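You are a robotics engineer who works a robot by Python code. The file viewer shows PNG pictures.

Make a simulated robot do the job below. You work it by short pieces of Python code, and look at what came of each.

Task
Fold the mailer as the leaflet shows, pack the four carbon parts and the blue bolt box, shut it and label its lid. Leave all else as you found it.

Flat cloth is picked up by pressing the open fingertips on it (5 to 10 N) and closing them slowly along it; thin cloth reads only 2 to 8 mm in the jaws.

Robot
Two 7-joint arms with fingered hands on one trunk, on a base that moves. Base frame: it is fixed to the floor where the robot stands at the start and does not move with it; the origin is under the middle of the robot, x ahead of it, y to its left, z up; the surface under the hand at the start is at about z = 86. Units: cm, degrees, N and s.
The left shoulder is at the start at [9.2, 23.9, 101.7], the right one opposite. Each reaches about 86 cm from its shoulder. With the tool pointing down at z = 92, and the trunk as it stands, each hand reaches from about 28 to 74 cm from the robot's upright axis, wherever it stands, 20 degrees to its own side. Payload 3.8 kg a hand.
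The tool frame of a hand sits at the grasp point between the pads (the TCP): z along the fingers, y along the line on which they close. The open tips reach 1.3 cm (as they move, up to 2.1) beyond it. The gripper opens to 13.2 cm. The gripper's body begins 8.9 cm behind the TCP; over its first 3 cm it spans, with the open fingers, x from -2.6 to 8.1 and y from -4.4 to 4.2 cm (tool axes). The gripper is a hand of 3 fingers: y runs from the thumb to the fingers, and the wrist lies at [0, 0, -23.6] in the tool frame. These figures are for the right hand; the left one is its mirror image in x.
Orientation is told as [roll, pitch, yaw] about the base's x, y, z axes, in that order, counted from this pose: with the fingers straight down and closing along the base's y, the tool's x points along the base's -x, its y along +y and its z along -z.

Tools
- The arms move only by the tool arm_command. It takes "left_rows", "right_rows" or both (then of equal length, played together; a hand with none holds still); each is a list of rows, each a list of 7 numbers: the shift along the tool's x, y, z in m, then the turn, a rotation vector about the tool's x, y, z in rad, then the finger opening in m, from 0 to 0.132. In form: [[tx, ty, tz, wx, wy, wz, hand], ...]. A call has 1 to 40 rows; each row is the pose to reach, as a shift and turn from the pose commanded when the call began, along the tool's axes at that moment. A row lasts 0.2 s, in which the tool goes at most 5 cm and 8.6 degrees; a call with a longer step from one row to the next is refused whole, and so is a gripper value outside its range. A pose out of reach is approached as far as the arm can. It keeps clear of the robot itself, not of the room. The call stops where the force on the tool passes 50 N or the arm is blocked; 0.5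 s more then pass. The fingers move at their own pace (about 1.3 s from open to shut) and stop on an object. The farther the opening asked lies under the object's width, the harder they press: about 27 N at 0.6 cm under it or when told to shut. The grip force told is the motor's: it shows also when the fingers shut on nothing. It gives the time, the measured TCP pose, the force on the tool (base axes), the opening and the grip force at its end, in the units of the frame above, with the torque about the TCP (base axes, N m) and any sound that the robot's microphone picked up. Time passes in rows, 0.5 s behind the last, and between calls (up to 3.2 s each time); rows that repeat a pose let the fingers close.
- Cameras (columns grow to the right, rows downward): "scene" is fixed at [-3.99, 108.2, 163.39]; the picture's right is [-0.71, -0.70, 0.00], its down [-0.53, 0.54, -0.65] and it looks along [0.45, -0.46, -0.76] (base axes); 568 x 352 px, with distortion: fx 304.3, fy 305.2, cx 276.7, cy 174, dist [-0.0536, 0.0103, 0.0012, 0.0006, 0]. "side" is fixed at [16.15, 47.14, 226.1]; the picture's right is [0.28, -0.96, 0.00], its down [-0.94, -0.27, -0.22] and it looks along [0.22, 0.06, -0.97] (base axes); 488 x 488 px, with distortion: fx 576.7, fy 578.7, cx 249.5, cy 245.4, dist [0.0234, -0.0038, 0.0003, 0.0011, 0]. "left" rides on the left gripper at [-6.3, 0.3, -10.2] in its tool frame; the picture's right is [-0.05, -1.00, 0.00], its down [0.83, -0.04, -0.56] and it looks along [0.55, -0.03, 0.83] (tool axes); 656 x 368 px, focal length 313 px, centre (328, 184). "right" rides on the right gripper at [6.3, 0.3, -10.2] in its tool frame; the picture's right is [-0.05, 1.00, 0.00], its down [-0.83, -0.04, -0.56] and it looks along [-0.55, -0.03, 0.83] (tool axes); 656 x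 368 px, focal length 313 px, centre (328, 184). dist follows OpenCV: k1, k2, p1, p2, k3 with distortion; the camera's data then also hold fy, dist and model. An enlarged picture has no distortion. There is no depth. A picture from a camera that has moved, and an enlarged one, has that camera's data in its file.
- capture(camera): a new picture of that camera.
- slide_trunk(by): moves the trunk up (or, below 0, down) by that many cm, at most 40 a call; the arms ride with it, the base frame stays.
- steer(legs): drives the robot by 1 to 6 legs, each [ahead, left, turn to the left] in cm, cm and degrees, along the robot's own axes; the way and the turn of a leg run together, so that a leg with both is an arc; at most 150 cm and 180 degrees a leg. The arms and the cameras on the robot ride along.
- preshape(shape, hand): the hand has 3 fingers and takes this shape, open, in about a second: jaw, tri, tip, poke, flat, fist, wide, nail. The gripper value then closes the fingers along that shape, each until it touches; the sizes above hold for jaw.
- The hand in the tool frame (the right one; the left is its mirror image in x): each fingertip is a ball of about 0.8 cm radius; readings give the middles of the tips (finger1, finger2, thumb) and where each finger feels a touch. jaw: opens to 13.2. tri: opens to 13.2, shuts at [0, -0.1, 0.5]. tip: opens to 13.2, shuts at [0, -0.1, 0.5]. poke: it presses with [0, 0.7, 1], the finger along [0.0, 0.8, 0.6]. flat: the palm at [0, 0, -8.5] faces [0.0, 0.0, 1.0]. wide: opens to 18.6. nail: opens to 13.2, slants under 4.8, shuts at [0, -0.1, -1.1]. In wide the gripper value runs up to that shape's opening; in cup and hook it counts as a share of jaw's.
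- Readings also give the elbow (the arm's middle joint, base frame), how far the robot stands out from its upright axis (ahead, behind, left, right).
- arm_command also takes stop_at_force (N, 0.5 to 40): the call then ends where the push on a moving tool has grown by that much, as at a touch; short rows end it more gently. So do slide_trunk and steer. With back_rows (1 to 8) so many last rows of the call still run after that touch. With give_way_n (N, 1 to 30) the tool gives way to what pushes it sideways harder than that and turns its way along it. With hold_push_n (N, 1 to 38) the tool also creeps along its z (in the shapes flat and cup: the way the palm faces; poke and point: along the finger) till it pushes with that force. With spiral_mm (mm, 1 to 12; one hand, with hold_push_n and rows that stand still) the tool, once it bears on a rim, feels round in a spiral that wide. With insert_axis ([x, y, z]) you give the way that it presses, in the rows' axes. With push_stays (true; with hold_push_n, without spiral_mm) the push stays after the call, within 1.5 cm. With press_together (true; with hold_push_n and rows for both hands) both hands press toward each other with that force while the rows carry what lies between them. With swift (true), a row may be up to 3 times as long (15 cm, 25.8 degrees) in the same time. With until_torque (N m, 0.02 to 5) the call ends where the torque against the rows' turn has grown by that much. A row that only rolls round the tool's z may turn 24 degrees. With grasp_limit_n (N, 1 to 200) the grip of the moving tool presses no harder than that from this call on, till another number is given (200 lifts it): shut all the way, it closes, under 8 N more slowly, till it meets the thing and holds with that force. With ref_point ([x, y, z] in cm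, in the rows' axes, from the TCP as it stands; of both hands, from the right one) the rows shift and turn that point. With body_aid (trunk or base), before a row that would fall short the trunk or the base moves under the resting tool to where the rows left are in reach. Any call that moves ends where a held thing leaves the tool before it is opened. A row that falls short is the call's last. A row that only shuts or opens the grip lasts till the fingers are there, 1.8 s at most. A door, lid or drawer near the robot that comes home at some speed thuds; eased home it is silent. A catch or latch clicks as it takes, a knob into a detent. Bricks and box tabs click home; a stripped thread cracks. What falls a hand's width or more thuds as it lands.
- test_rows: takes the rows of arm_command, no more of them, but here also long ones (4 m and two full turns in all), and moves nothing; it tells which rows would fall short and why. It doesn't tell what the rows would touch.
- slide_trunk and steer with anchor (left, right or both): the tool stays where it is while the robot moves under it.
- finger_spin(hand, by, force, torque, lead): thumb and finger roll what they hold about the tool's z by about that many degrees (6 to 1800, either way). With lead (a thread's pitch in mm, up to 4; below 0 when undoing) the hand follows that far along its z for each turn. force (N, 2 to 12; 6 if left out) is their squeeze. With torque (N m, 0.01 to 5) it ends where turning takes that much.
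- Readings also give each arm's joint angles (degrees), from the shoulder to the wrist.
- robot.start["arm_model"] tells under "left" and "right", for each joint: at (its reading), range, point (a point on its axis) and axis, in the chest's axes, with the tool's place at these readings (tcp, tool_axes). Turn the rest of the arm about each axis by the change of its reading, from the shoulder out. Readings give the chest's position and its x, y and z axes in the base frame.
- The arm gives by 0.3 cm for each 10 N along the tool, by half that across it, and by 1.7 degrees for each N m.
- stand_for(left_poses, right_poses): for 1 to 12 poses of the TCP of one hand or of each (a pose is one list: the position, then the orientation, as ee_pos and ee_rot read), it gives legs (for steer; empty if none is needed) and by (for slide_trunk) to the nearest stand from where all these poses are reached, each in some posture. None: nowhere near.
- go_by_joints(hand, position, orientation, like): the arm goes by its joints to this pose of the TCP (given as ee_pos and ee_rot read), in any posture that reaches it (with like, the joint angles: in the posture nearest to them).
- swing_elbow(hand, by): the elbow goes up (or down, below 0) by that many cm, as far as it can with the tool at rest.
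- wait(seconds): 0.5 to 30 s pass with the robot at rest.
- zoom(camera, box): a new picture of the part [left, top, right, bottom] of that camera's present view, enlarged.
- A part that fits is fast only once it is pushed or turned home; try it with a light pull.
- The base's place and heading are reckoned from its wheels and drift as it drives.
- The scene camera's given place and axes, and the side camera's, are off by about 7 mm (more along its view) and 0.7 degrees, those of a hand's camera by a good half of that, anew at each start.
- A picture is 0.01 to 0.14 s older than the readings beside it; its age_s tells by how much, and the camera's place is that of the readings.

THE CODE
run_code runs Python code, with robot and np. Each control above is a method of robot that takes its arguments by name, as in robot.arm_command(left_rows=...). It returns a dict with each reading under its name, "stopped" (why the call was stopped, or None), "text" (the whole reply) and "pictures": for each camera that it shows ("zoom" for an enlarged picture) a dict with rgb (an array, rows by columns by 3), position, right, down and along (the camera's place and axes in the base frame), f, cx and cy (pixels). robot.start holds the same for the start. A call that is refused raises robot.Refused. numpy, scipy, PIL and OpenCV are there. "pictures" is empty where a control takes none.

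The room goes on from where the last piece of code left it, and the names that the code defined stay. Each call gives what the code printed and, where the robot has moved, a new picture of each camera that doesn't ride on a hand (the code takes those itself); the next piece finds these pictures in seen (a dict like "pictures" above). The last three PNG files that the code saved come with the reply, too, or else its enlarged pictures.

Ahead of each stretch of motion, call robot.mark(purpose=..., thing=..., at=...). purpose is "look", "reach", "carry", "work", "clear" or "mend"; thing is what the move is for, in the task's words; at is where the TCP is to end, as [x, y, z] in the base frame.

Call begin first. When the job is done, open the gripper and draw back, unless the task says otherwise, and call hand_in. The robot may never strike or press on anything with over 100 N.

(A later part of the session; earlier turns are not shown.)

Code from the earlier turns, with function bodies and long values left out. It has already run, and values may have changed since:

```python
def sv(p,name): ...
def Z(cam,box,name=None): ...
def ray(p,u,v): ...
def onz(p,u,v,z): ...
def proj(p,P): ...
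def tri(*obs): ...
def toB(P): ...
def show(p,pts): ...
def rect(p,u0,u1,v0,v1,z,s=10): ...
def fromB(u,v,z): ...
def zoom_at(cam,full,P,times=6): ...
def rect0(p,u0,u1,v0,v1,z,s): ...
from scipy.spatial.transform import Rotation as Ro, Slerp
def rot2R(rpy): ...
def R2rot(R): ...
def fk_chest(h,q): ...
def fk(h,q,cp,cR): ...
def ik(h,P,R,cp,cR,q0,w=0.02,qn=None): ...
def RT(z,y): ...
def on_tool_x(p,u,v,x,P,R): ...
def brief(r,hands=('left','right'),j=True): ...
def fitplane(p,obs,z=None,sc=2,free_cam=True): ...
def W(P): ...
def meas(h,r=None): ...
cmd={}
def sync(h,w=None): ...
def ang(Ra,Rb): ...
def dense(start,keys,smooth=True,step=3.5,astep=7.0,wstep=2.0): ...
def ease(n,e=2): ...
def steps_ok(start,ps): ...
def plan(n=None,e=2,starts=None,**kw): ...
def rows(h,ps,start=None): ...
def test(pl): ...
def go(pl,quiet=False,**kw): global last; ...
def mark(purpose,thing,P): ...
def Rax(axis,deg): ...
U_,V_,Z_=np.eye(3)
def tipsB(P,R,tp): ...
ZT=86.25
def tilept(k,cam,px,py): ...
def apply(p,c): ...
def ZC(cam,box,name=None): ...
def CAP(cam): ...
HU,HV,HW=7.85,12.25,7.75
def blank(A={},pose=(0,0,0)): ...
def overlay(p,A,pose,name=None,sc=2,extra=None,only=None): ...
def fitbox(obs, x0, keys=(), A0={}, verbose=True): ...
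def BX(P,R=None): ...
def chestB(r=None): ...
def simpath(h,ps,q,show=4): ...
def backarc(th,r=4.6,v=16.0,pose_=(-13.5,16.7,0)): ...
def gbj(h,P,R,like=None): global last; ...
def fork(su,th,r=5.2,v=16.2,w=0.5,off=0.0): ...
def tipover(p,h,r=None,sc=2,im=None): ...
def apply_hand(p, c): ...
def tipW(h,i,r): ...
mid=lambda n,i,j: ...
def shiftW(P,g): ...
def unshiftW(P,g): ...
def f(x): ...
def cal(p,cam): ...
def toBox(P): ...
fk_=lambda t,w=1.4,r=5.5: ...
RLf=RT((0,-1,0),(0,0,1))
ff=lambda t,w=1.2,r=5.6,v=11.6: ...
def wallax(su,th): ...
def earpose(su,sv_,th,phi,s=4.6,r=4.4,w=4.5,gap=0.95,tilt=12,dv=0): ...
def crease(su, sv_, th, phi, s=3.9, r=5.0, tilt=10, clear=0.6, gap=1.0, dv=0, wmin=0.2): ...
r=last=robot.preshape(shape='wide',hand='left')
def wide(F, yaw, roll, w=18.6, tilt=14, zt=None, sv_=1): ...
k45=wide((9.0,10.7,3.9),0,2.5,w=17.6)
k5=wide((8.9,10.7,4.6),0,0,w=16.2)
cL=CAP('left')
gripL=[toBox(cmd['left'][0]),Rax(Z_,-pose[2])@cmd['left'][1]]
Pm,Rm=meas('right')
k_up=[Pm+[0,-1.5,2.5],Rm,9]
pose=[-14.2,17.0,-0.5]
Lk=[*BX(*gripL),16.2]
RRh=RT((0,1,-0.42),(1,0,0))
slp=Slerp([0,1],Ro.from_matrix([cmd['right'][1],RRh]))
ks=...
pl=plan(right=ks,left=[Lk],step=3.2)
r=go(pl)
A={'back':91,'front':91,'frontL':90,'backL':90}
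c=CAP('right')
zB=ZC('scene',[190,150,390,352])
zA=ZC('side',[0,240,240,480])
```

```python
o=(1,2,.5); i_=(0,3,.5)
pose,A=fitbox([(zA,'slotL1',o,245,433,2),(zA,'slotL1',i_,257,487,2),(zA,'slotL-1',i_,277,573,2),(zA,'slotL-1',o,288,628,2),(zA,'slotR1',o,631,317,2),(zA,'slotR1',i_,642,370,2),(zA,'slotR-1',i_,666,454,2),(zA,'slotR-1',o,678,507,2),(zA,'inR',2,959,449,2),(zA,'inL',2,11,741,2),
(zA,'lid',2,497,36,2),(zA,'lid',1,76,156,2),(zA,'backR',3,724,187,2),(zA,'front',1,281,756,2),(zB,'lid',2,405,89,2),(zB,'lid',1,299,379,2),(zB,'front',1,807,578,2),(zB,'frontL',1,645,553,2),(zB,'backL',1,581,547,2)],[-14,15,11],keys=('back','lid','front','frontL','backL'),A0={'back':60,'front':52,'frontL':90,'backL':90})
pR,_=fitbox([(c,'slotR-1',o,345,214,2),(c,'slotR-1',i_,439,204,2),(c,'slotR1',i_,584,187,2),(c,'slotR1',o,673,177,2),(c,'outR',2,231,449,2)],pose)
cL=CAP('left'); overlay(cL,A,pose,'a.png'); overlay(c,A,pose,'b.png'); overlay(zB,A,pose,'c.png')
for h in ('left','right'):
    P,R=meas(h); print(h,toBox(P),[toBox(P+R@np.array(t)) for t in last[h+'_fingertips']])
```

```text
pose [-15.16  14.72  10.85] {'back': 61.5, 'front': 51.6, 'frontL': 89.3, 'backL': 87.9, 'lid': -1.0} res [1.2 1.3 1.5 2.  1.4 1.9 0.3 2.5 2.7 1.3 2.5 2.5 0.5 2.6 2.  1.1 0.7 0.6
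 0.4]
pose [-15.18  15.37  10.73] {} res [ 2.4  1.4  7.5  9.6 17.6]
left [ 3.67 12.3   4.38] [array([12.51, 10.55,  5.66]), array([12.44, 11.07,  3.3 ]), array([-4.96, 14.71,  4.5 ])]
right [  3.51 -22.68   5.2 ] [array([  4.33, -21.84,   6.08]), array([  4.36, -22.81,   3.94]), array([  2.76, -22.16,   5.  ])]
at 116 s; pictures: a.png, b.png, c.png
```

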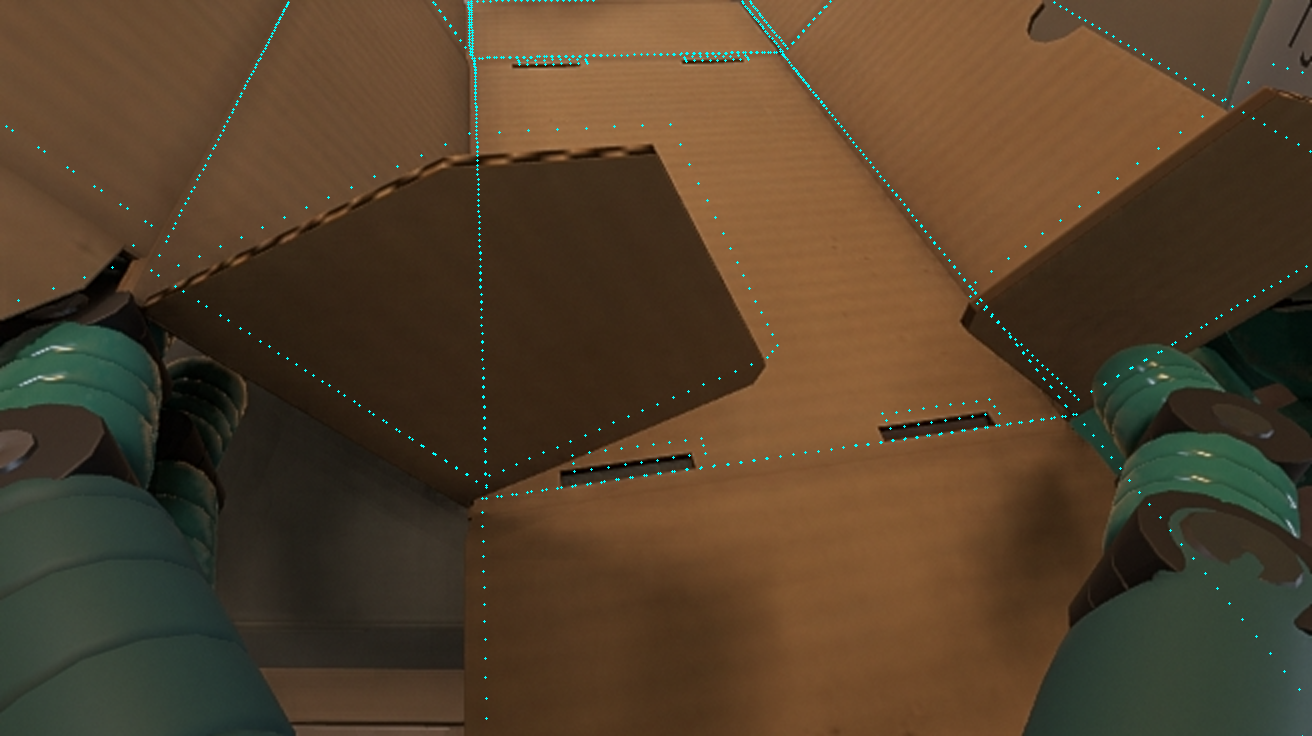

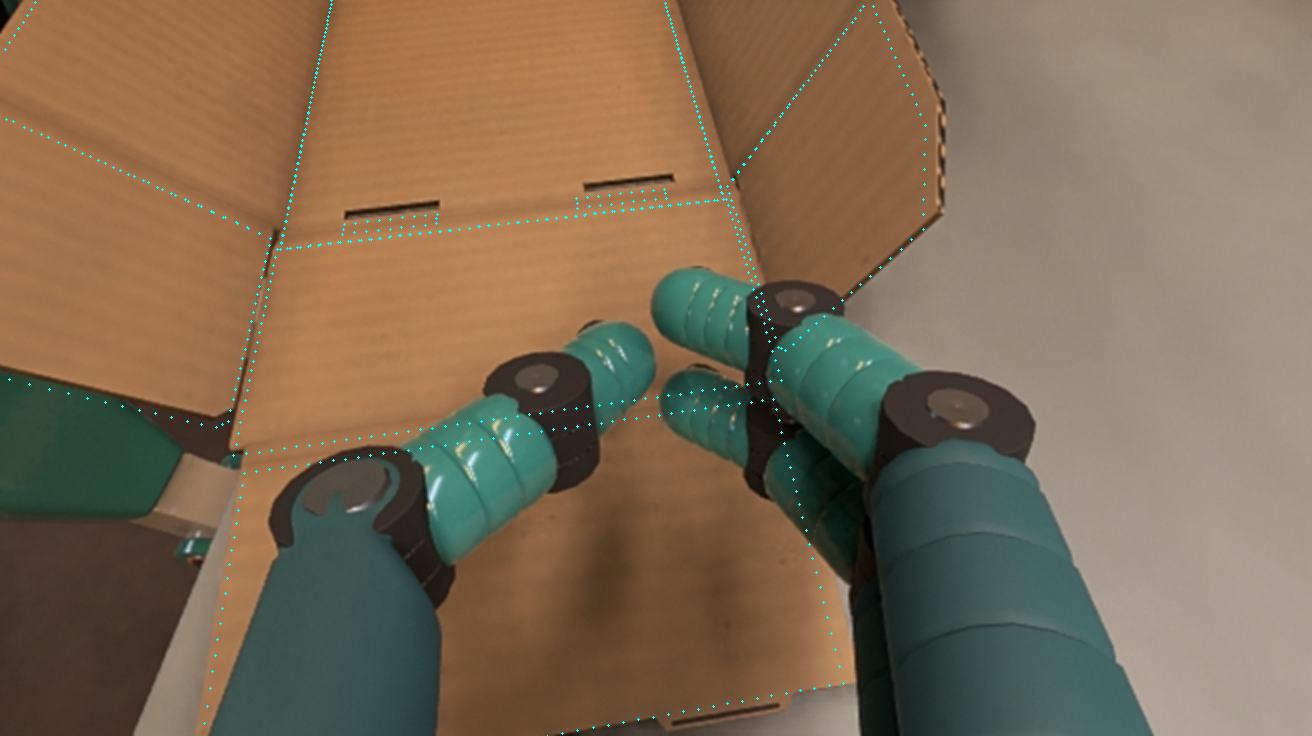

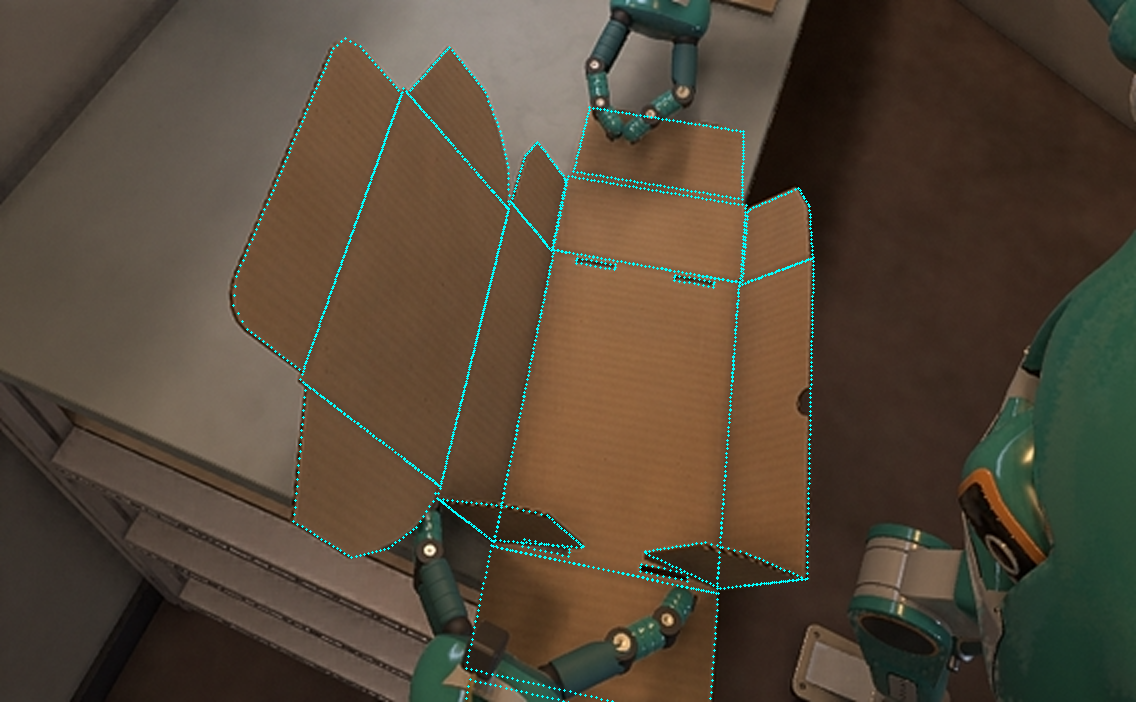

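```python
pose=[-15.15,15.1,10.8]
sync('left',16.3); sync('right',0)
P,R,_=cmd['left']
mark('mend','mailer',BX((0,26.3,0)))
k1=[P+Rax(Z_,pose[2])@np.array([1.0,6,0.8]),R,16.3]
k2=[*BX((2,24,5.5),RT((-0.1,-1,-0.2),(1,0,0.25))),13.2]
r=go(plan(left=[k1,k2],step=3,e=1),quiet=True)
r=last=robot.preshape(shape='jaw',hand='left'); sync('left',13.2)
ks=[[*BX((0.5,31,3.5),RT((0,-1,-0.1),(0.7,0,0.7))),7],[*BX((0,31.5,0.1),RLf),3],[*BX((0,26.3,-0.08),RLf),2]]
pl=plan(left=ks,step=3); test(pl)
r=go(pl,quiet=True)
r=go({'left':[[*ks[-1][:2],0]]*3},grasp_limit_n=27)
```

```text
15 rows: every row is in reach
left fingertips at the last pose, as now bent (base frame): [[-1.7, 100.7, 93.6], [0.3, 102.0, 93.6], [-0.8, 101.4, 78.7]]
t 123.9 stopped: None
left B [-20.25  40.86  86.21] rot [90.2, 0.0, -146.9] F [1.0, -0.2, 0.4] T [-0.03, -0.02, 0.03] w 0.01 gf 26.8 ('q', [9.3, 27.0, 30.2, 104.8, 121.7, -95.1, -76.8])
right B [-7.43 -6.67 91.57] rot [4.4, 65.0, -60.6] F [-0.3, 0.9, -0.3] T [0.0, 0.04, -0.02] w 0.02 gf 19.5 ('q', [57.4, 81.5, -41.5, 95.2, 149.6, -64.5, 0.1])
  > left_mean force: [0.08, -0.08, -0.16]
  > left_touch: [[-1.21, 0.29, 0.47], [1.14, 0.19, 0.51], [0.02, -0.14, 0.27]]
  > right_mean force: [-0.04, -0.05, -0.18]
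  > left joints allow a turn about the tool's z of: [100.0, -280.0]
at 124 s; pictures: scene, side
```

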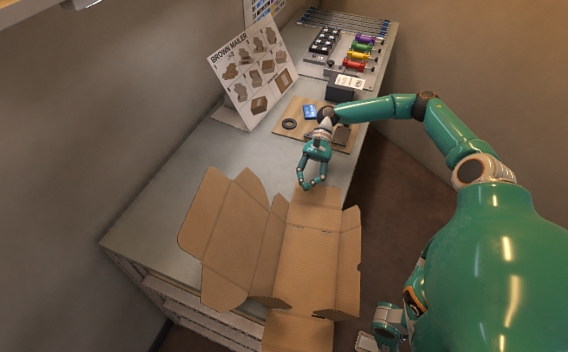

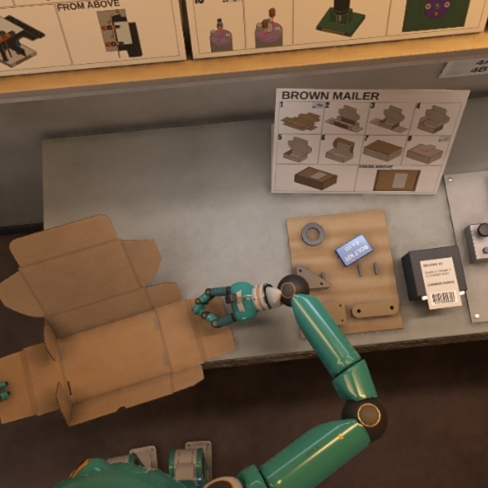

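```python
pose=[-14.3,15.8,-1.0]
P1,R1=BX((0,26.3,-0.05),RLf)
RRt=RT((0,np.cos(np.radians(50)),-np.sin(np.radians(50))),(1,0,0))
Pr,Rr=BX((1.0,-3,3.6),RRt)
mark('mend','mailer',P1)
pl=plan(left=[(P1,R1,0)],right=[(*BX((2,-15,5.5),RT((0,1,-0.75),(1,0,0))),1.5),(Pr,Rr,2.5)],step=1.6,astep=3,e=2); test(pl)
r=go(pl)
A={'back':53,'front':52,'frontL':90,'backL':90}
zA=ZC('side',[0,210,240,450]); overlay(zA,A,pose,'a.png')
c=CAP('right'); overlay(c,A,pose,'b.png')
```

```text
16 rows: every row is in reach
left fingertips at the last pose, as now bent (base frame): [[3.4, 104.2, 86.9], [5.7, 105.1, 86.9], [4.5, 104.9, 85.5]]
right fingertips at the last pose, as now bent (base frame): [[15.6, 79.5, 90.4], [16.4, 77.9, 88.9], [15.6, 78.4, 89.8]]
t 127.5 stopped: None
left B [-13.9   42.03  86.2 ] rot [90.3, -0.1, -158.8] F [-0.6, 0.0, 0.2] T [-0.04, 0.0, 0.06] w 0.01 gf 27.1 ('q', [25.7, 37.8, 19.7, 83.6, 125.7, -102.8, -81.9])
right B [-13.52  12.83  90.01] rot [0.0, 40.0, -68.8] F [-0.3, 0.0, -0.3] T [-0.02, -0.02, 0.02] w 2.29 gf 0.1 ('q', [88.9, 65.9, -64.4, 124.1, 94.7, -50.0, 74.8])
  > left_touch: [[-1.13, 0.2, 0.59], [1.27, 0.19, 0.49], [-0.02, -0.14, 0.38]]
  > left joints allow a turn about the tool's z of: [90.0, -280.0]
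  > right joints allow a turn about the tool's z of: [100.0, -240.0]
at 127 s; pictures: scene, side, a.png, b.png
```

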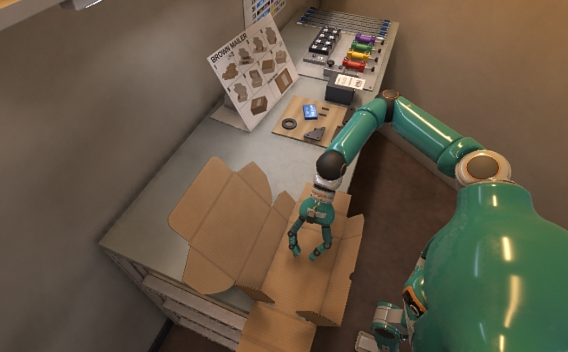

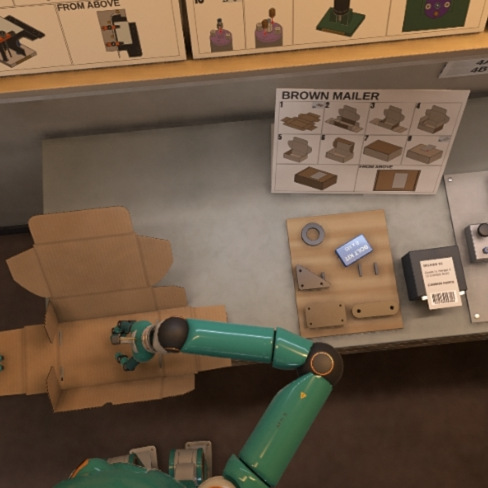

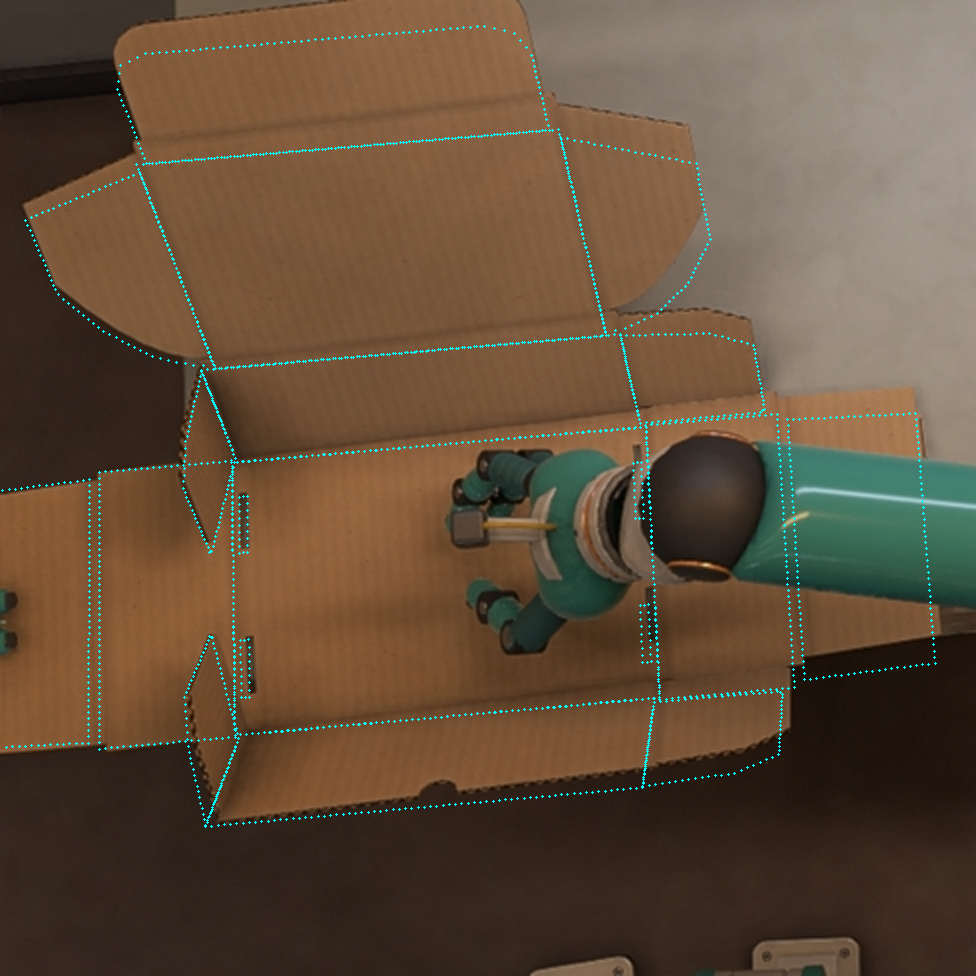

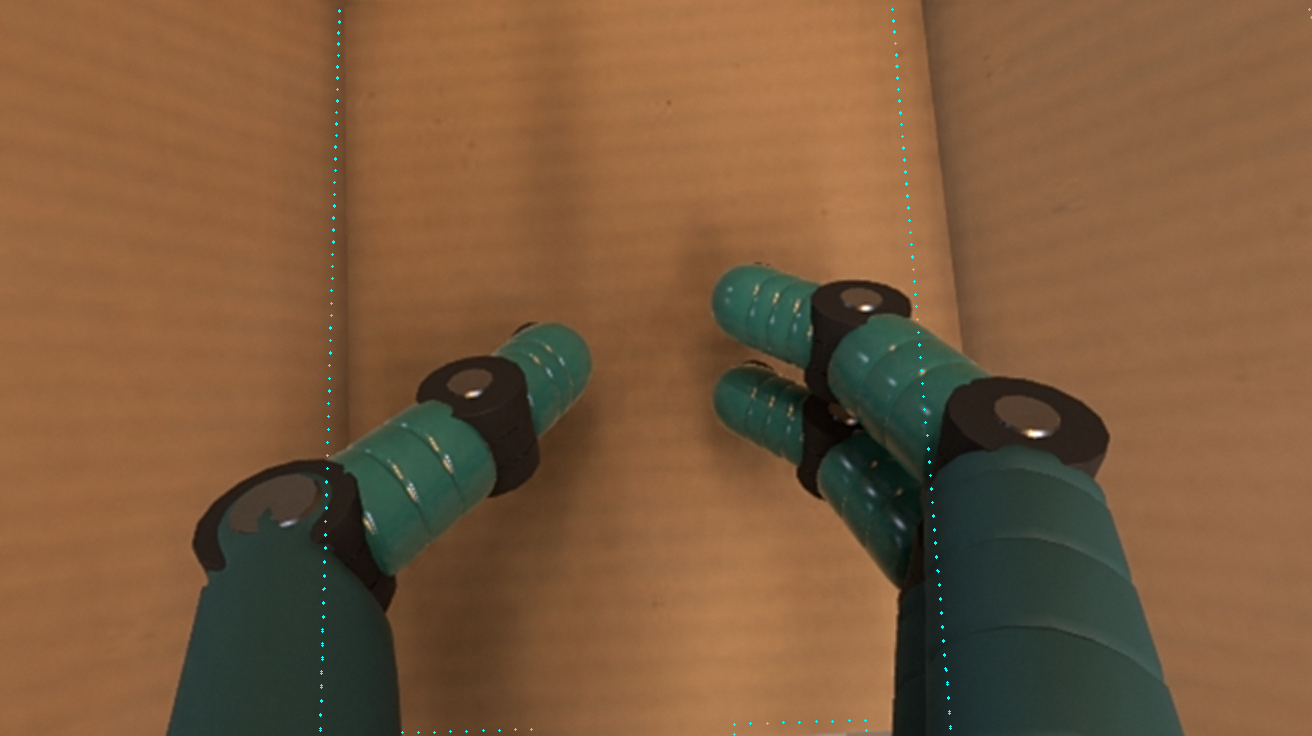

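```python
P,R,_=cmd['left']
r=go(plan(left=[(P,Rax(Z_,-2.5)@R,0)],right=[(cmd['right'][0]-[0,0,1.2],cmd['right'][1],2.5)],n=3,e=0),quiet=True)
mark('work','mailer floor',cmd['right'][0]-[0,0,0.4])
P,R,w=cmd['right']
r=go({'right':[[P-[0,0,0.3],R,w]]*5},hold_push_n=12,push_stays=True,insert_axis=[float(x) for x in R.T@np.array([0,0,-1.])])
zA=ZC('side',[0,210,240,450]); overlay(zA,A,[-14.3,15.8,-0.5],'a.png')
```

```text
resync right off by [-0.03  0.19 -0.07] 1.1
t 129.5 stopped: None
left B [-13.9   42.04  86.17] rot [90.3, 0.0, -161.2] F [1.7, 1.9, -0.1] T [-0.01, -0.02, 0.08] w 0.01 gf 27.1 ('q', [26.7, 40.2, 16.3, 81.2, 128.0, -103.4, -83.9])
right B [-13.38  12.98  88.28] rot [1.3, 40.5, -68.0] F [1.2, -0.9, 13.9] T [0.03, -0.29, -0.01] w 2.39 gf 0.0 ('q', [87.0, 65.1, -65.4, 123.7, 91.7, -48.3, 74.3])
  > left_mean force: [1.25, 0.92, 0.48]
  > left_touch: [[-1.2, 0.23, 0.52], [1.22, 0.17, 0.43], [0.09, -0.09, 0.41]]
  > right_mean force: [1.02, 0.58, 12.68]
  > right_still pressing with: 12
  > right_touch: [-, [-1.65, 1.7, 1.27], -]
  > right joints allow a turn about the tool's z of: [100.0, -240.0]
at 130 s; pictures: scene, side, a.png
```

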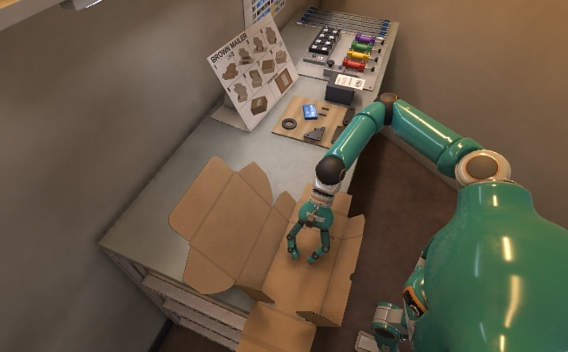

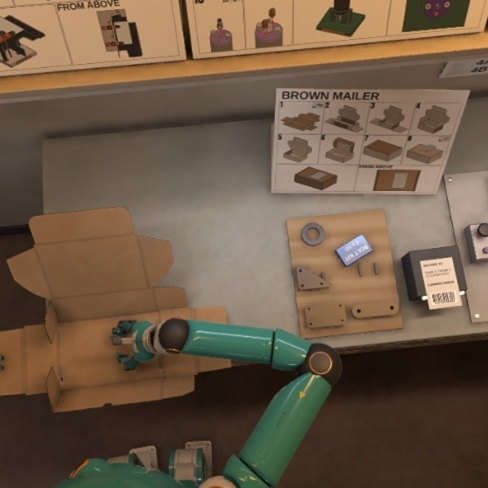

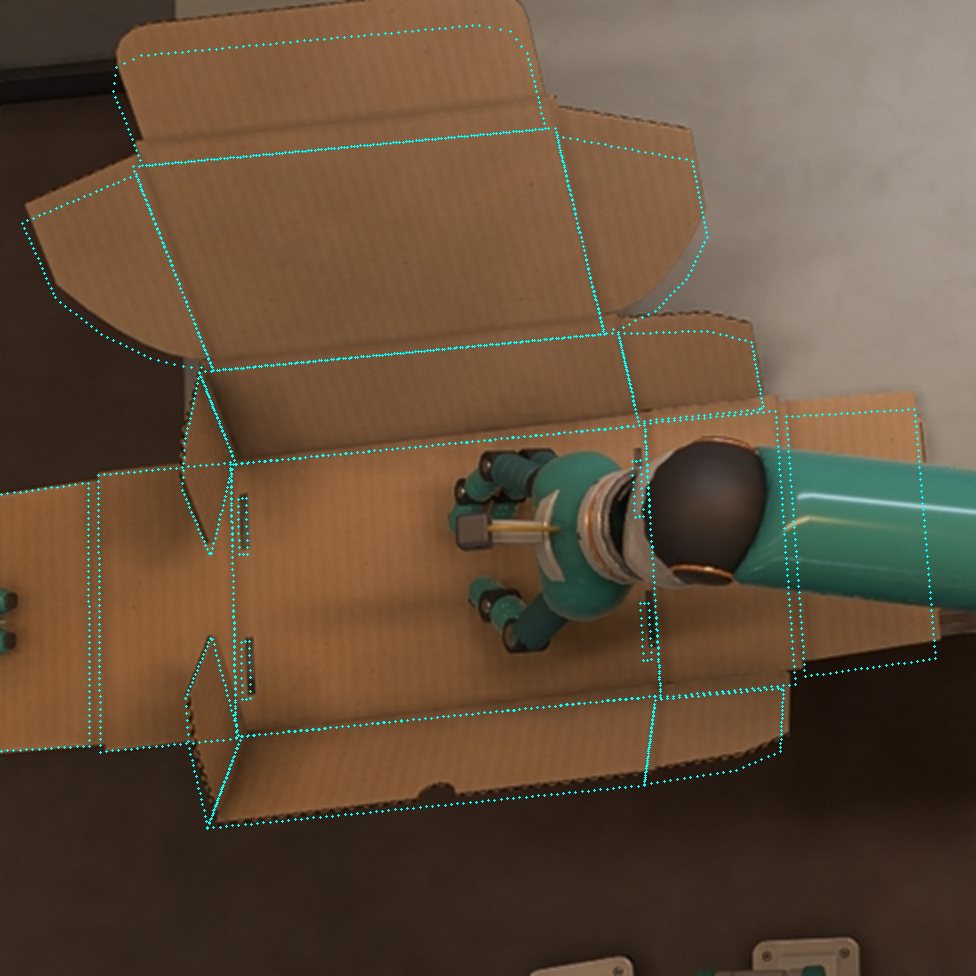

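```python
pose=[-13.85,15.8,0.7]
P,R,_=cmd['left']
def sidep(sv_,v,h,w=0.3,pitch=0,u=0):
    p=np.radians(pitch); R=RT((0,-sv_*np.cos(p),-np.sin(p)),(0,-sv_*np.sin(p),np.cos(p)))
    return [*BX((u,sv_*v,h),R),w]
mark('work','mailer left side wall',sidep(1,12,5.5)[0])
pl=plan(left=[sidep(1,27.5,-0.1,2.2),sidep(1,30.7,-0.4,2.0),sidep(1,30.7,-3.2,0.8),sidep(1,27,-3.5)],step=2.2,e=1)
pl['left']=[[P,R,1.6]]+pl['left']
pl2=plan(starts={'left':pl['left'][-1]},left=[sidep(1,26.3,-1.5),sidep(1,25,2.3),sidep(1,21.1,4.8),sidep(1,17.6,4.6),sidep(1,15.3,5.1,pitch=3),sidep(1,12.8,5.6,pitch=10),sidep(1,11.5,5.6,pitch=16)],step=1.4,e=1)
pl['left']+=pl2['left']+[pl2['left'][-1]]*2; test(pl)
r=go(pl)
A={'back':53,'front':52,'frontL':112,'backL':112,'outL':110}
zB=ZC('scene',[170,170,370,352]); overlay(zB,A,pose,'b.png')
cL=CAP('left'); overlay(cL,A,pose,'a.png')
```

```text
26 rows: every row is in reach
left fingertips at the last pose, as now bent (base frame): [[8.9, 90.3, 92.4], [11.1, 91.3, 92.5], [9.8, 91.3, 91.1]]
t 135.8 stopped: None
left B [-14.23  27.35  91.85] rot [73.7, 0.0, -157.2] F [-3.2, 6.1, 0.3] T [0.14, 0.05, 0.04] w 0.31 gf 0.1 ('q', [29.2, 45.0, 4.5, 116.5, 112.3, -75.3, -56.0])
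right B [-13.31  12.85  88.34] rot [1.0, 40.4, -68.1] F [-0.2, -4.1, 13.0] T [-0.04, -0.2, -0.04] w 2.39 gf 0.0 ('q', [87.2, 65.4, -65.2, 123.9, 91.9, -48.7, 74.6])
  > left_mean force: [-3.49, 6.07, -0.03]
  > left_touch: [-, -, [-0.07, -1.24, 1.44]]
  > right_mean force: [-1.23, -3.38, 12.75]
  > right_still pressing with: 12
  > right_touch: [-, [-1.59, 1.99, 1.35], -]
  > left joints allow a turn about the tool's z of: [120.0, -270.0]
at 136 s; pictures: scene, side, b.png, a.png
```

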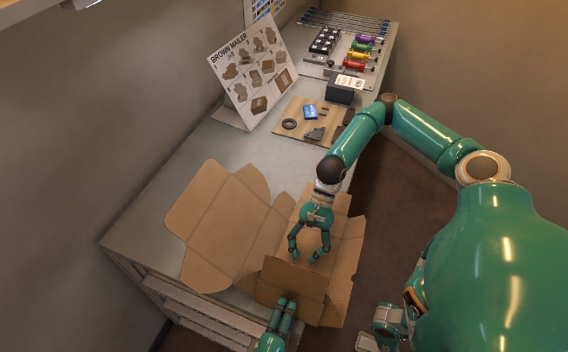

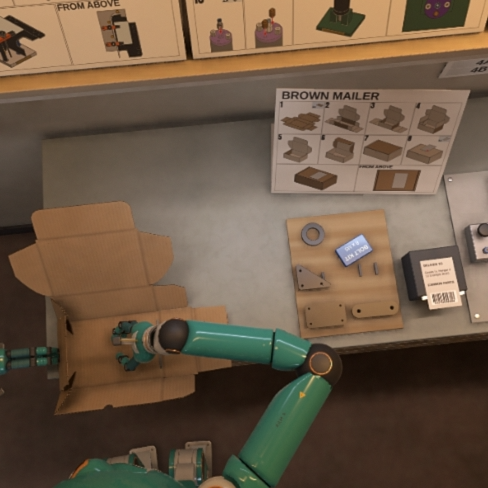

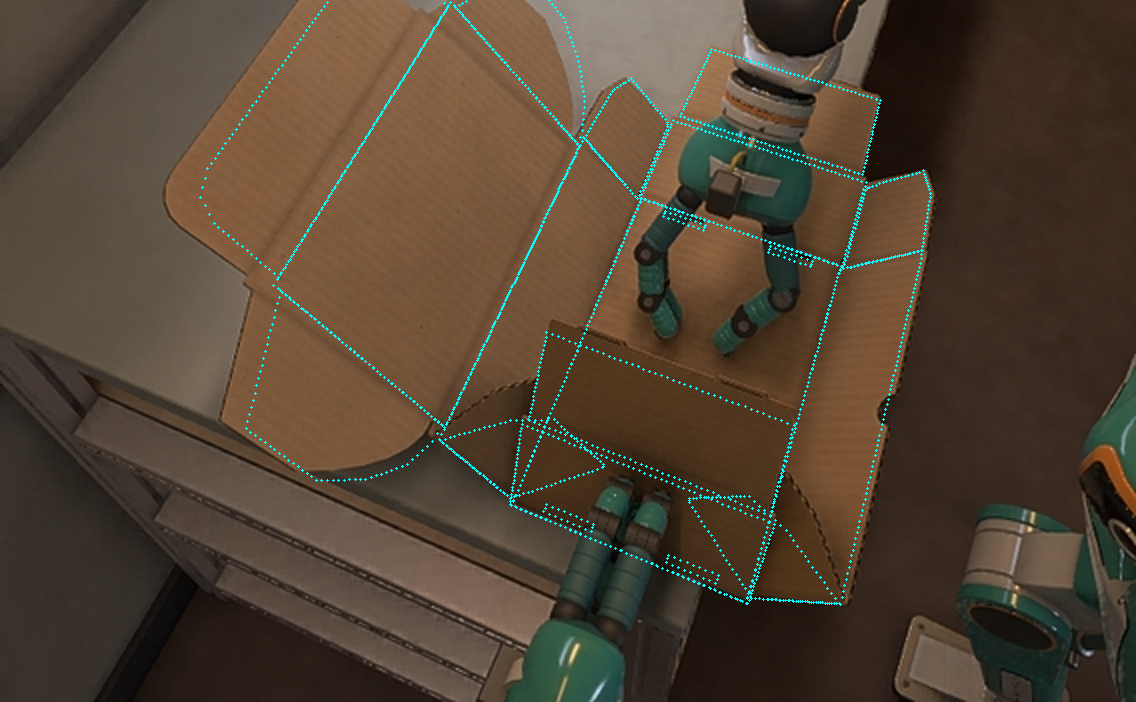

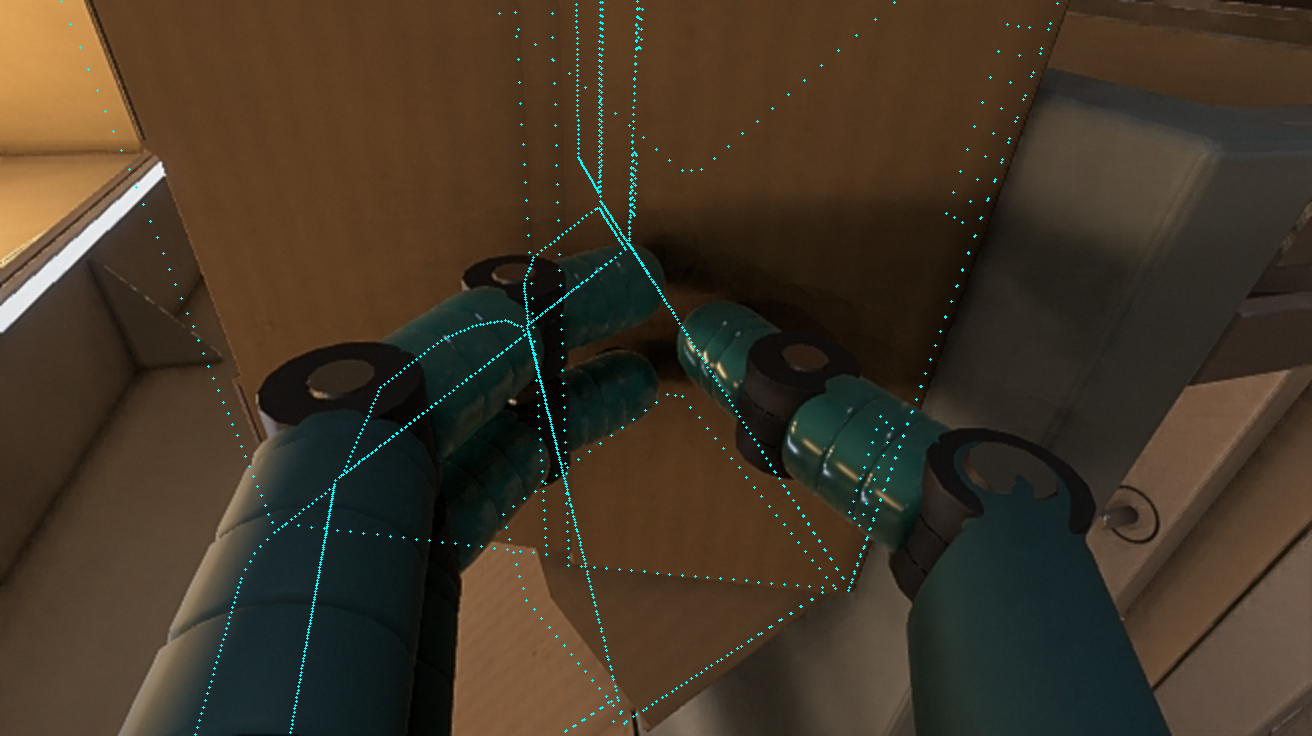

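```python
mark('clear','mailer left side wall',sidep(1,26,11)[0])
pl=plan(left=[sidep(1,15.3,5.3,pitch=10),sidep(1,20,5.2,pitch=10),sidep(1,26,10,pitch=25,w=1)],step=2.6,e=1)
r=go(pl)
A={'back':53,'front':52,'frontL':90,'backL':90,'outL':60}
zB=ZC('scene',[170,170,370,352]); overlay(zB,A,pose,'b.png')
cL=CAP('left'); overlay(cL,A,pose,'a.png')
zA=ZC('side',[0,210,240,450]); overlay(zA,A,pose,'c.png')
```

```text
t 138.0 stopped: None
left B [-14.38  41.82  96.22] rot [65.2, 0.1, -157.0] F [0.0, -0.6, 0.9] T [-0.02, -0.01, -0.04] w 1.04 gf 0.1 ('q', [25.1, 60.2, 20.6, 105.9, 125.1, -90.9, -60.9])
right B [-13.31  12.86  88.34] rot [1.0, 40.4, -68.1] F [-1.2, -0.8, 11.9] T [0.01, -0.21, -0.02] w 2.37 gf 0.0 ('q', [87.0, 65.2, -65.3, 123.8, 91.9, -48.5, 74.4])
  > right_still pressing with: 12
  > right_touch: [-, [-1.57, 2.02, 1.38], -]
  > left joints allow a turn about the tool's z of: [120.0, -260.0]
at 138 s; pictures: scene, side, b.png, a.png, c.png
```

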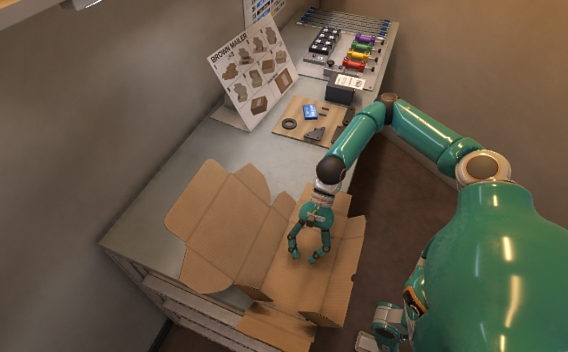

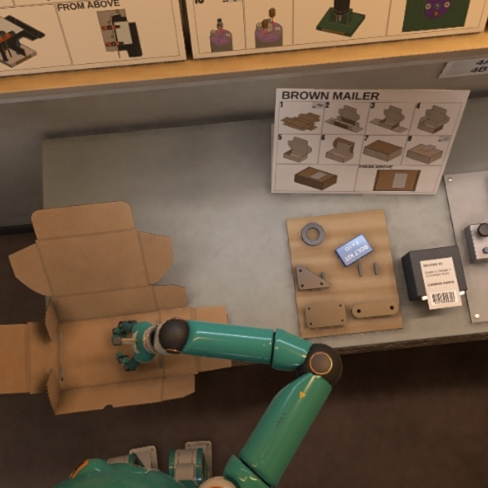

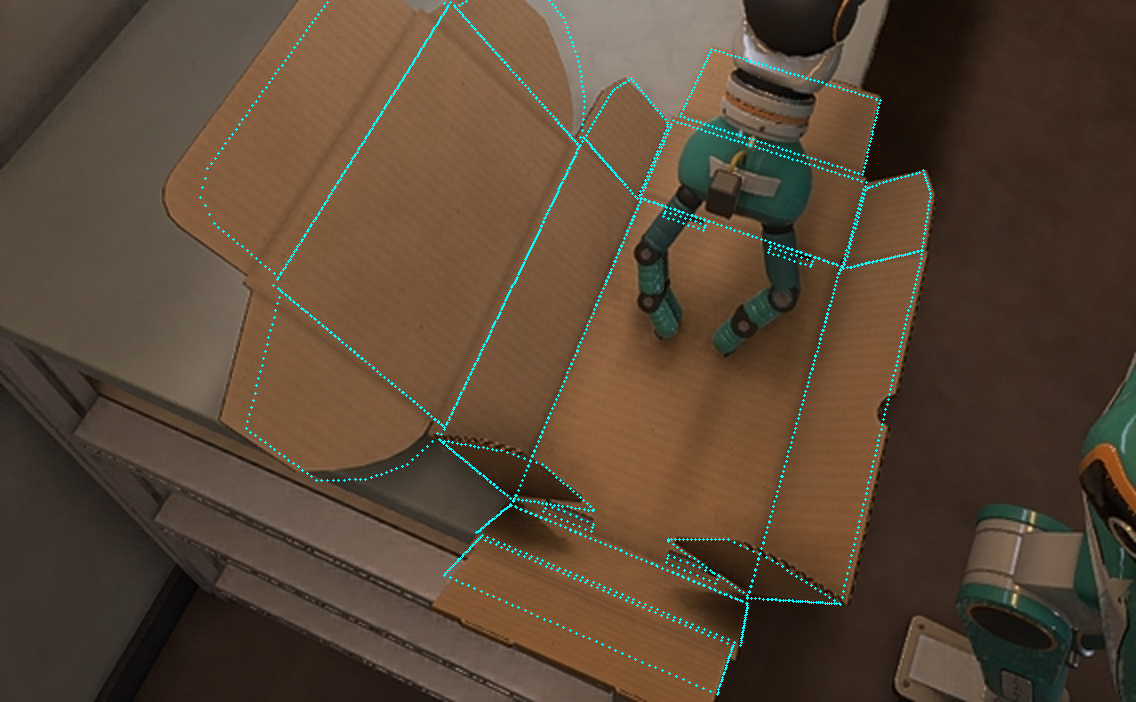

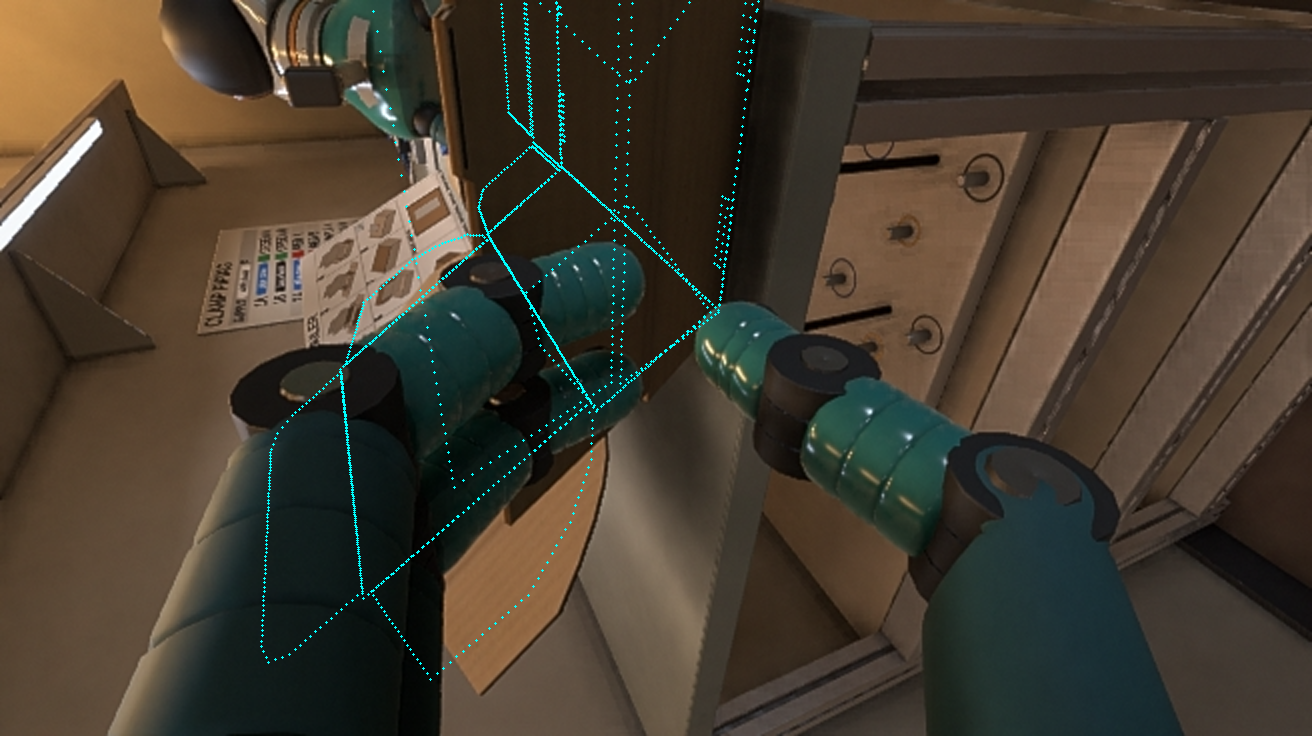

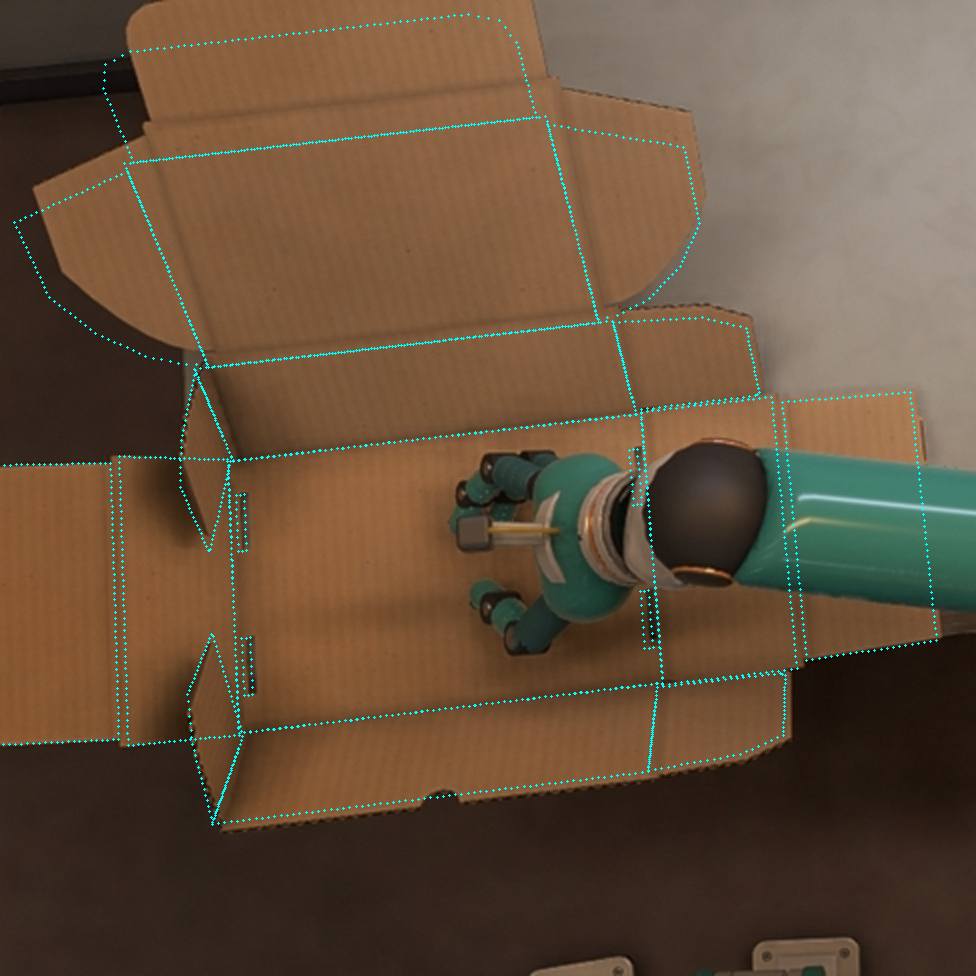

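```python
Pm,Rm=np.array(last['left_ee_pos']),rot2R(last['left_ee_rot'])
for w,pts in {0.3:[(511,273),(340,378),(803,357),(1012,472)],1.0:[(489,272),(313,382),(822,358),(1033,472)],4.45:[(388,273),(207,394),(913,368),(1128,502)],13.2:[(196,282),(120,418),(1110,378),(1170,516)]}.items():
    print(w,[on_tool_x(cL,a/2,b/2,x,Pm,Rm)[1:] for (a,b),x in zip(pts,(-2.15,-2.2,-1.05,-1.1))])
# gadget and camera of the right hand, from the fixed cameras
Pr_,Rr_=np.array(last['right_ee_pos']),rot2R(last['right_ee_rot'])
def inR(P): return Rr_.T@(P-Pr_)
print('cam',inR(tri((zA,472/2,532/2),(zB,725/2,190/2))[0]))
for a,b in ((287,70),(336,70),(287,107),(336,107)): 
    o_,d_=ray(cL,a/2,b/2); o_=Rr_.T@(o_-Pr_); d_=Rr_.T@d_; print('box seen by left cam',o_+d_*(0-o_[1])/d_[1],o_+d_*(7.5-o_[0])/d_[0])
```

```text
0.3 [array([ 2.6 , -1.61]), array([ 3.89, -4.52]), array([-1.94, -1.82]), array([-4.04, -4.37])]
1.0 [array([ 2.92, -1.61]), array([ 4.14, -4.61]), array([-2.24, -1.82]), array([-4.32, -4.36])]
4.45 [array([ 4.32, -1.81]), array([ 5.08, -4.9 ]), array([-3.65, -1.99]), array([-5.24, -4.82])]
13.2 [array([ 6.69, -2.38]), array([ 5.64, -5.33]), array([-6.8 , -2.02]), array([-5.61, -5.03])]
cam [  7.18   0.26 -12.18]
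box seen by left cam [  6.1   0.  -14.2] [  7.5   -0.36 -12.9 ]
box seen by left cam [  4.5    0.   -12.37] [ 7.5  -0.73 -9.88]
box seen by left cam [12.33  0.   -8.87] [  7.5    1.55 -13.46]
box seen by left cam [11.16  0.   -7.24] [  7.5    1.12 -10.33]
at 138 s; pictures: none, as the robot has not moved
```

```python
def hand_balls(h,P,R,w):
    sx=1 if h=='right' else -1
    ws=[0,4.45,13.2,16.3,18.6]
    tip=(w/2+0.8,np.interp(w,ws,[.5,.5,.5,-.25,-1.2])); dip=(np.interp(w,ws,[2.2,4.1,7.0,8.5,9.5]),np.interp(w,ws,[-1.7,-1.9,-2.1,-2.8,-3.7])); pip=(np.interp(w,ws,[3.9,5.15,5.9,6.8,7.3]),np.interp(w,ws,[-4.45,-4.85,-5.2,-5.8,-6.4])); base=(2.3,-10.3)
    out=[]
    for n,x,sg in (('f1',1.2*sx,1),('f2',-1.2*sx,1),('th',0,-1)):
        ch=[(tip,0.85 if sg>0 else 0.92,'tip'),(dip,1.08,'dip'),(pip,1.18,'pip'),(base,1.1,'base')]
        for (a,ra,na),(b,rb,_) in zip(ch,ch[1:]):
            for t in ((0,.5) if na!='pip' else (0,.33,.66)): out.append((n+na+('' if t==0 else '+'),(x,sg*(a[0]+(b[0]-a[0])*t),a[1]+(b[1]-a[1])*t),ra if t==0 else 1.0))
    for y in (-1.6,1.6):
        for z in (-11.6,-13.5): out.append(('palm',(0,y,z),2.85))
    out+=[('cuff',(0,0,-17),3.7),('wrist',(0,0,-23.6),4.9),('cam',(7.1*sx,.3,-11.4),1.75),('cambar',(4.5*sx,.3,-12.5),1.0),('gad',(-3.8*sx,0,-11.2),1.4),('gad',(-3.8*sx,0,-13),1.4)]
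    return [(n,P+R@np.array(p),r_) for n,p,r_ in out]
def polydist(X,poly):
    n=np.cross(poly[1]-poly[0],poly[2]-poly[0]); 
    if np.linalg.norm(n)<1e-6: n=np.cross(poly[2]-poly[0],poly[3]-poly[0])
    n/=np.linalg.norm(n); a=poly; b=np.roll(poly,-1,0); e=b-a
    t=np.clip(np.einsum('kij,ij->ki',X[:,None]-a[None],e)/np.maximum((e*e).sum(1),1e-9),0,1)
    de=np.linalg.norm(X[:,None]-(a[None]+t[...,None]*e[None]),axis=2).min(1)
    s=np.einsum('kij,j->ki',np.cross(e[None],X[:,None]-a[None]),n); ins=(s>=-1e-6).all(1)|(s<=1e-6).all(1)
    return np.where(ins,np.abs((X-poly[0])@n),de)-0.08
TABLE=np.array([[-19.1,30.7,ZT-0.24],[41.4,30.7,ZT-0.24],[41.4,-130,ZT-0.24],[-19.1,-130,ZT-0.24]])
def clear(h,ps,A,lim=0.3,skip=(),other=None,every=1):
    for i,k in enumerate(ps):
        if i%every and i!=len(ps)-1: continue
        Ai=A[i] if isinstance(A,list) else A
        m={n:p for n,p in blank(Ai,pose).items() if not n.startswith('slot') and n not in skip}; m['table']=TABLE
        B=hand_balls(h,*k); X=np.array([b[1] for b in B]); rr=np.array([b[2] for b in B]); hits=[]
        for n,poly in m.items():
            d=polydist(X,poly)-rr
            if n=='table':
                below=(X[:,2]<ZT)&(X[:,0]>-19.1)&(X[:,1]<30.7); d=np.where(below,-d-2*rr,d)
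            j=d.argmin()
            if d[j]<lim: hits.append('%s/%s %.1f'%(n,B[j][0],d[j]))
        if other is not None:
            ok=other[i] if isinstance(other[0],list) else other
            O=hand_balls('left' if h=='right' else 'right',*ok); D=np.linalg.norm(X[:,None]-np.array([b[1] for b in O])[None],axis=2)-rr[:,None]-np.array([b[2] for b in O])[None]
            a,b=np.unravel_index(D.argmin(),D.shape)
            if D[a,b]<1.5: hits.append('hand %s/%s %.1f'%(B[a][0],O[b][0],D[a,b]))
        if hits: print(h,i,toBox(k[0]).round(1),hits)
def crease2(su,sv_,th,phi,s=3.7,r=5.2,pitch=18,roll=None,clear_=0.5,gap=1.0,dv=0,w=None):
    rh,nh=wallax(su,th); p=np.radians(phi)
    nT=s*np.sin(p)-gap*np.cos(p)
    T=np.array([su*HU,sv_*11.95,-0.08])+r*rh+sv_*V_*(s*np.cos(p)+gap*np.sin(p)+dv)+nh*nT
    g=np.radians(90-th if roll is None else roll)
    R=Rax(U_,sv_*pitch)@RT((0,-sv_,0),(np.cos(g),0,-su*np.sin(g)))
    if w is None: w=max(0.2,(nT+0.92+clear_)/abs(R[:,1]@nh)-1.7)
    P=T+su*R[:,1]*(w/2+0.85)-0.45*R[:,2]
    return [*BX(P,R),w]
A={'back':47,'front':48,'frontL':90,'backL':90,'outL':56}
kb=[crease2(1,-1,47,0,s=4.6,gap=1.8,dv=5,roll=8,pitch=25),crease2(1,-1,47,0,s=4.6,gap=1.6,roll=8,pitch=25)]
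seq=[(50,25,4.4,12,24,0.2,.5),(51,50,4.2,25,22,None,.5),(50,75,3.9,38,20,None,.5),(48,95,3.7,None,18,None,.5),(48,120,3.6,None,16,None,.4),(56,145,3.5,None,12,None,.1),(64,168,3.5,None,8,None,0)]
kb2=[crease2(1,-1,th,ph,s=s_,roll=ro,pitch=pi,w=w_,clear_=cl_) for th,ph,s_,ro,pi,w_,cl_ in seq]
clear('right',kb+kb2,[A,A]+[dict(A,back=t[0],backR=t[1]) for t in seq],lim=0.6)
Pm,Rm=meas('right'); cmd['right']=[Pm-[0,0,0.3],Rm,2.5]; sync('left',1)
kr=[[*BX((1,-6,5),RRt),2],[*BX((3,-20,7),RT((0,1,-0.7),(1,0,0))),0.5],[*BX((9,-23.5,5.5),RT((0,1,-0.5),(1,0,0))),0.2],kb[0]]
kl=[sidep(1,25.5,17,2,45),sidep(1,15,19,3.5,70),sidep(1,5,12,5,88,u=.3),sidep(1,3.5,2.2,5,90,u=.3)]
pl=plan(left=kl,right=kr,step=3.4); test(pl)
clear('right',pl['right'],A,lim=0.6,other=pl['left']); clear('left',pl['left'],A,lim=0.8)
```

```text
right 0 [ 13.7 -22.    2.6] ['table/f2tip 0.5']
right 1 [ 13.5 -17.    2.7] ['backR/thdip -1.1']
right 2 [ 11.4 -16.9   4.5] ['backR/thdip -0.9']
right 3 [ 11.  -16.2   4.9] ['backR/thtip 0.0']
right 4 [ 10.5 -14.9   4.9] ['backR/thtip -0.0']
right 5 [ 10.5 -13.6   4.8] ['backR/thtip -0.0']
right 6 [ 10.5 -11.9   4.7] ['back/f2tip 0.4', 'backR/thtip -0.1']
right 7 [ 10.  -10.3   4.8] ['back/f2tip 0.1', 'backR/thtip -0.1']
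right 8 [ 9.8 -9.3  4.8] ['back/f2tip -0.0', 'backR/thtip -0.1', 'wingR/cam 0.2']
15 rows: every row is in reach
left fingertips at the last pose, as now bent (base frame): [[12.7, 82.5, 87.9], [14.9, 83.5, 87.9], [12.8, 85.5, 88.0]]
right fingertips at the last pose, as now bent (base frame): [[37.1, 67.7, 89.1], [37.3, 66.6, 87.0], [33.4, 65.6, 88.7]]
right 0 [ 0.6 -3.4  2.5] ['base/f2tip 0.4']
right 14 [ 13.7 -22.    2.6] ['table/f2tip 0.5']
left 14 [0.3 3.5 2.2] ['base/thtip 0.7']
at 138 s; pictures: scene, side
```

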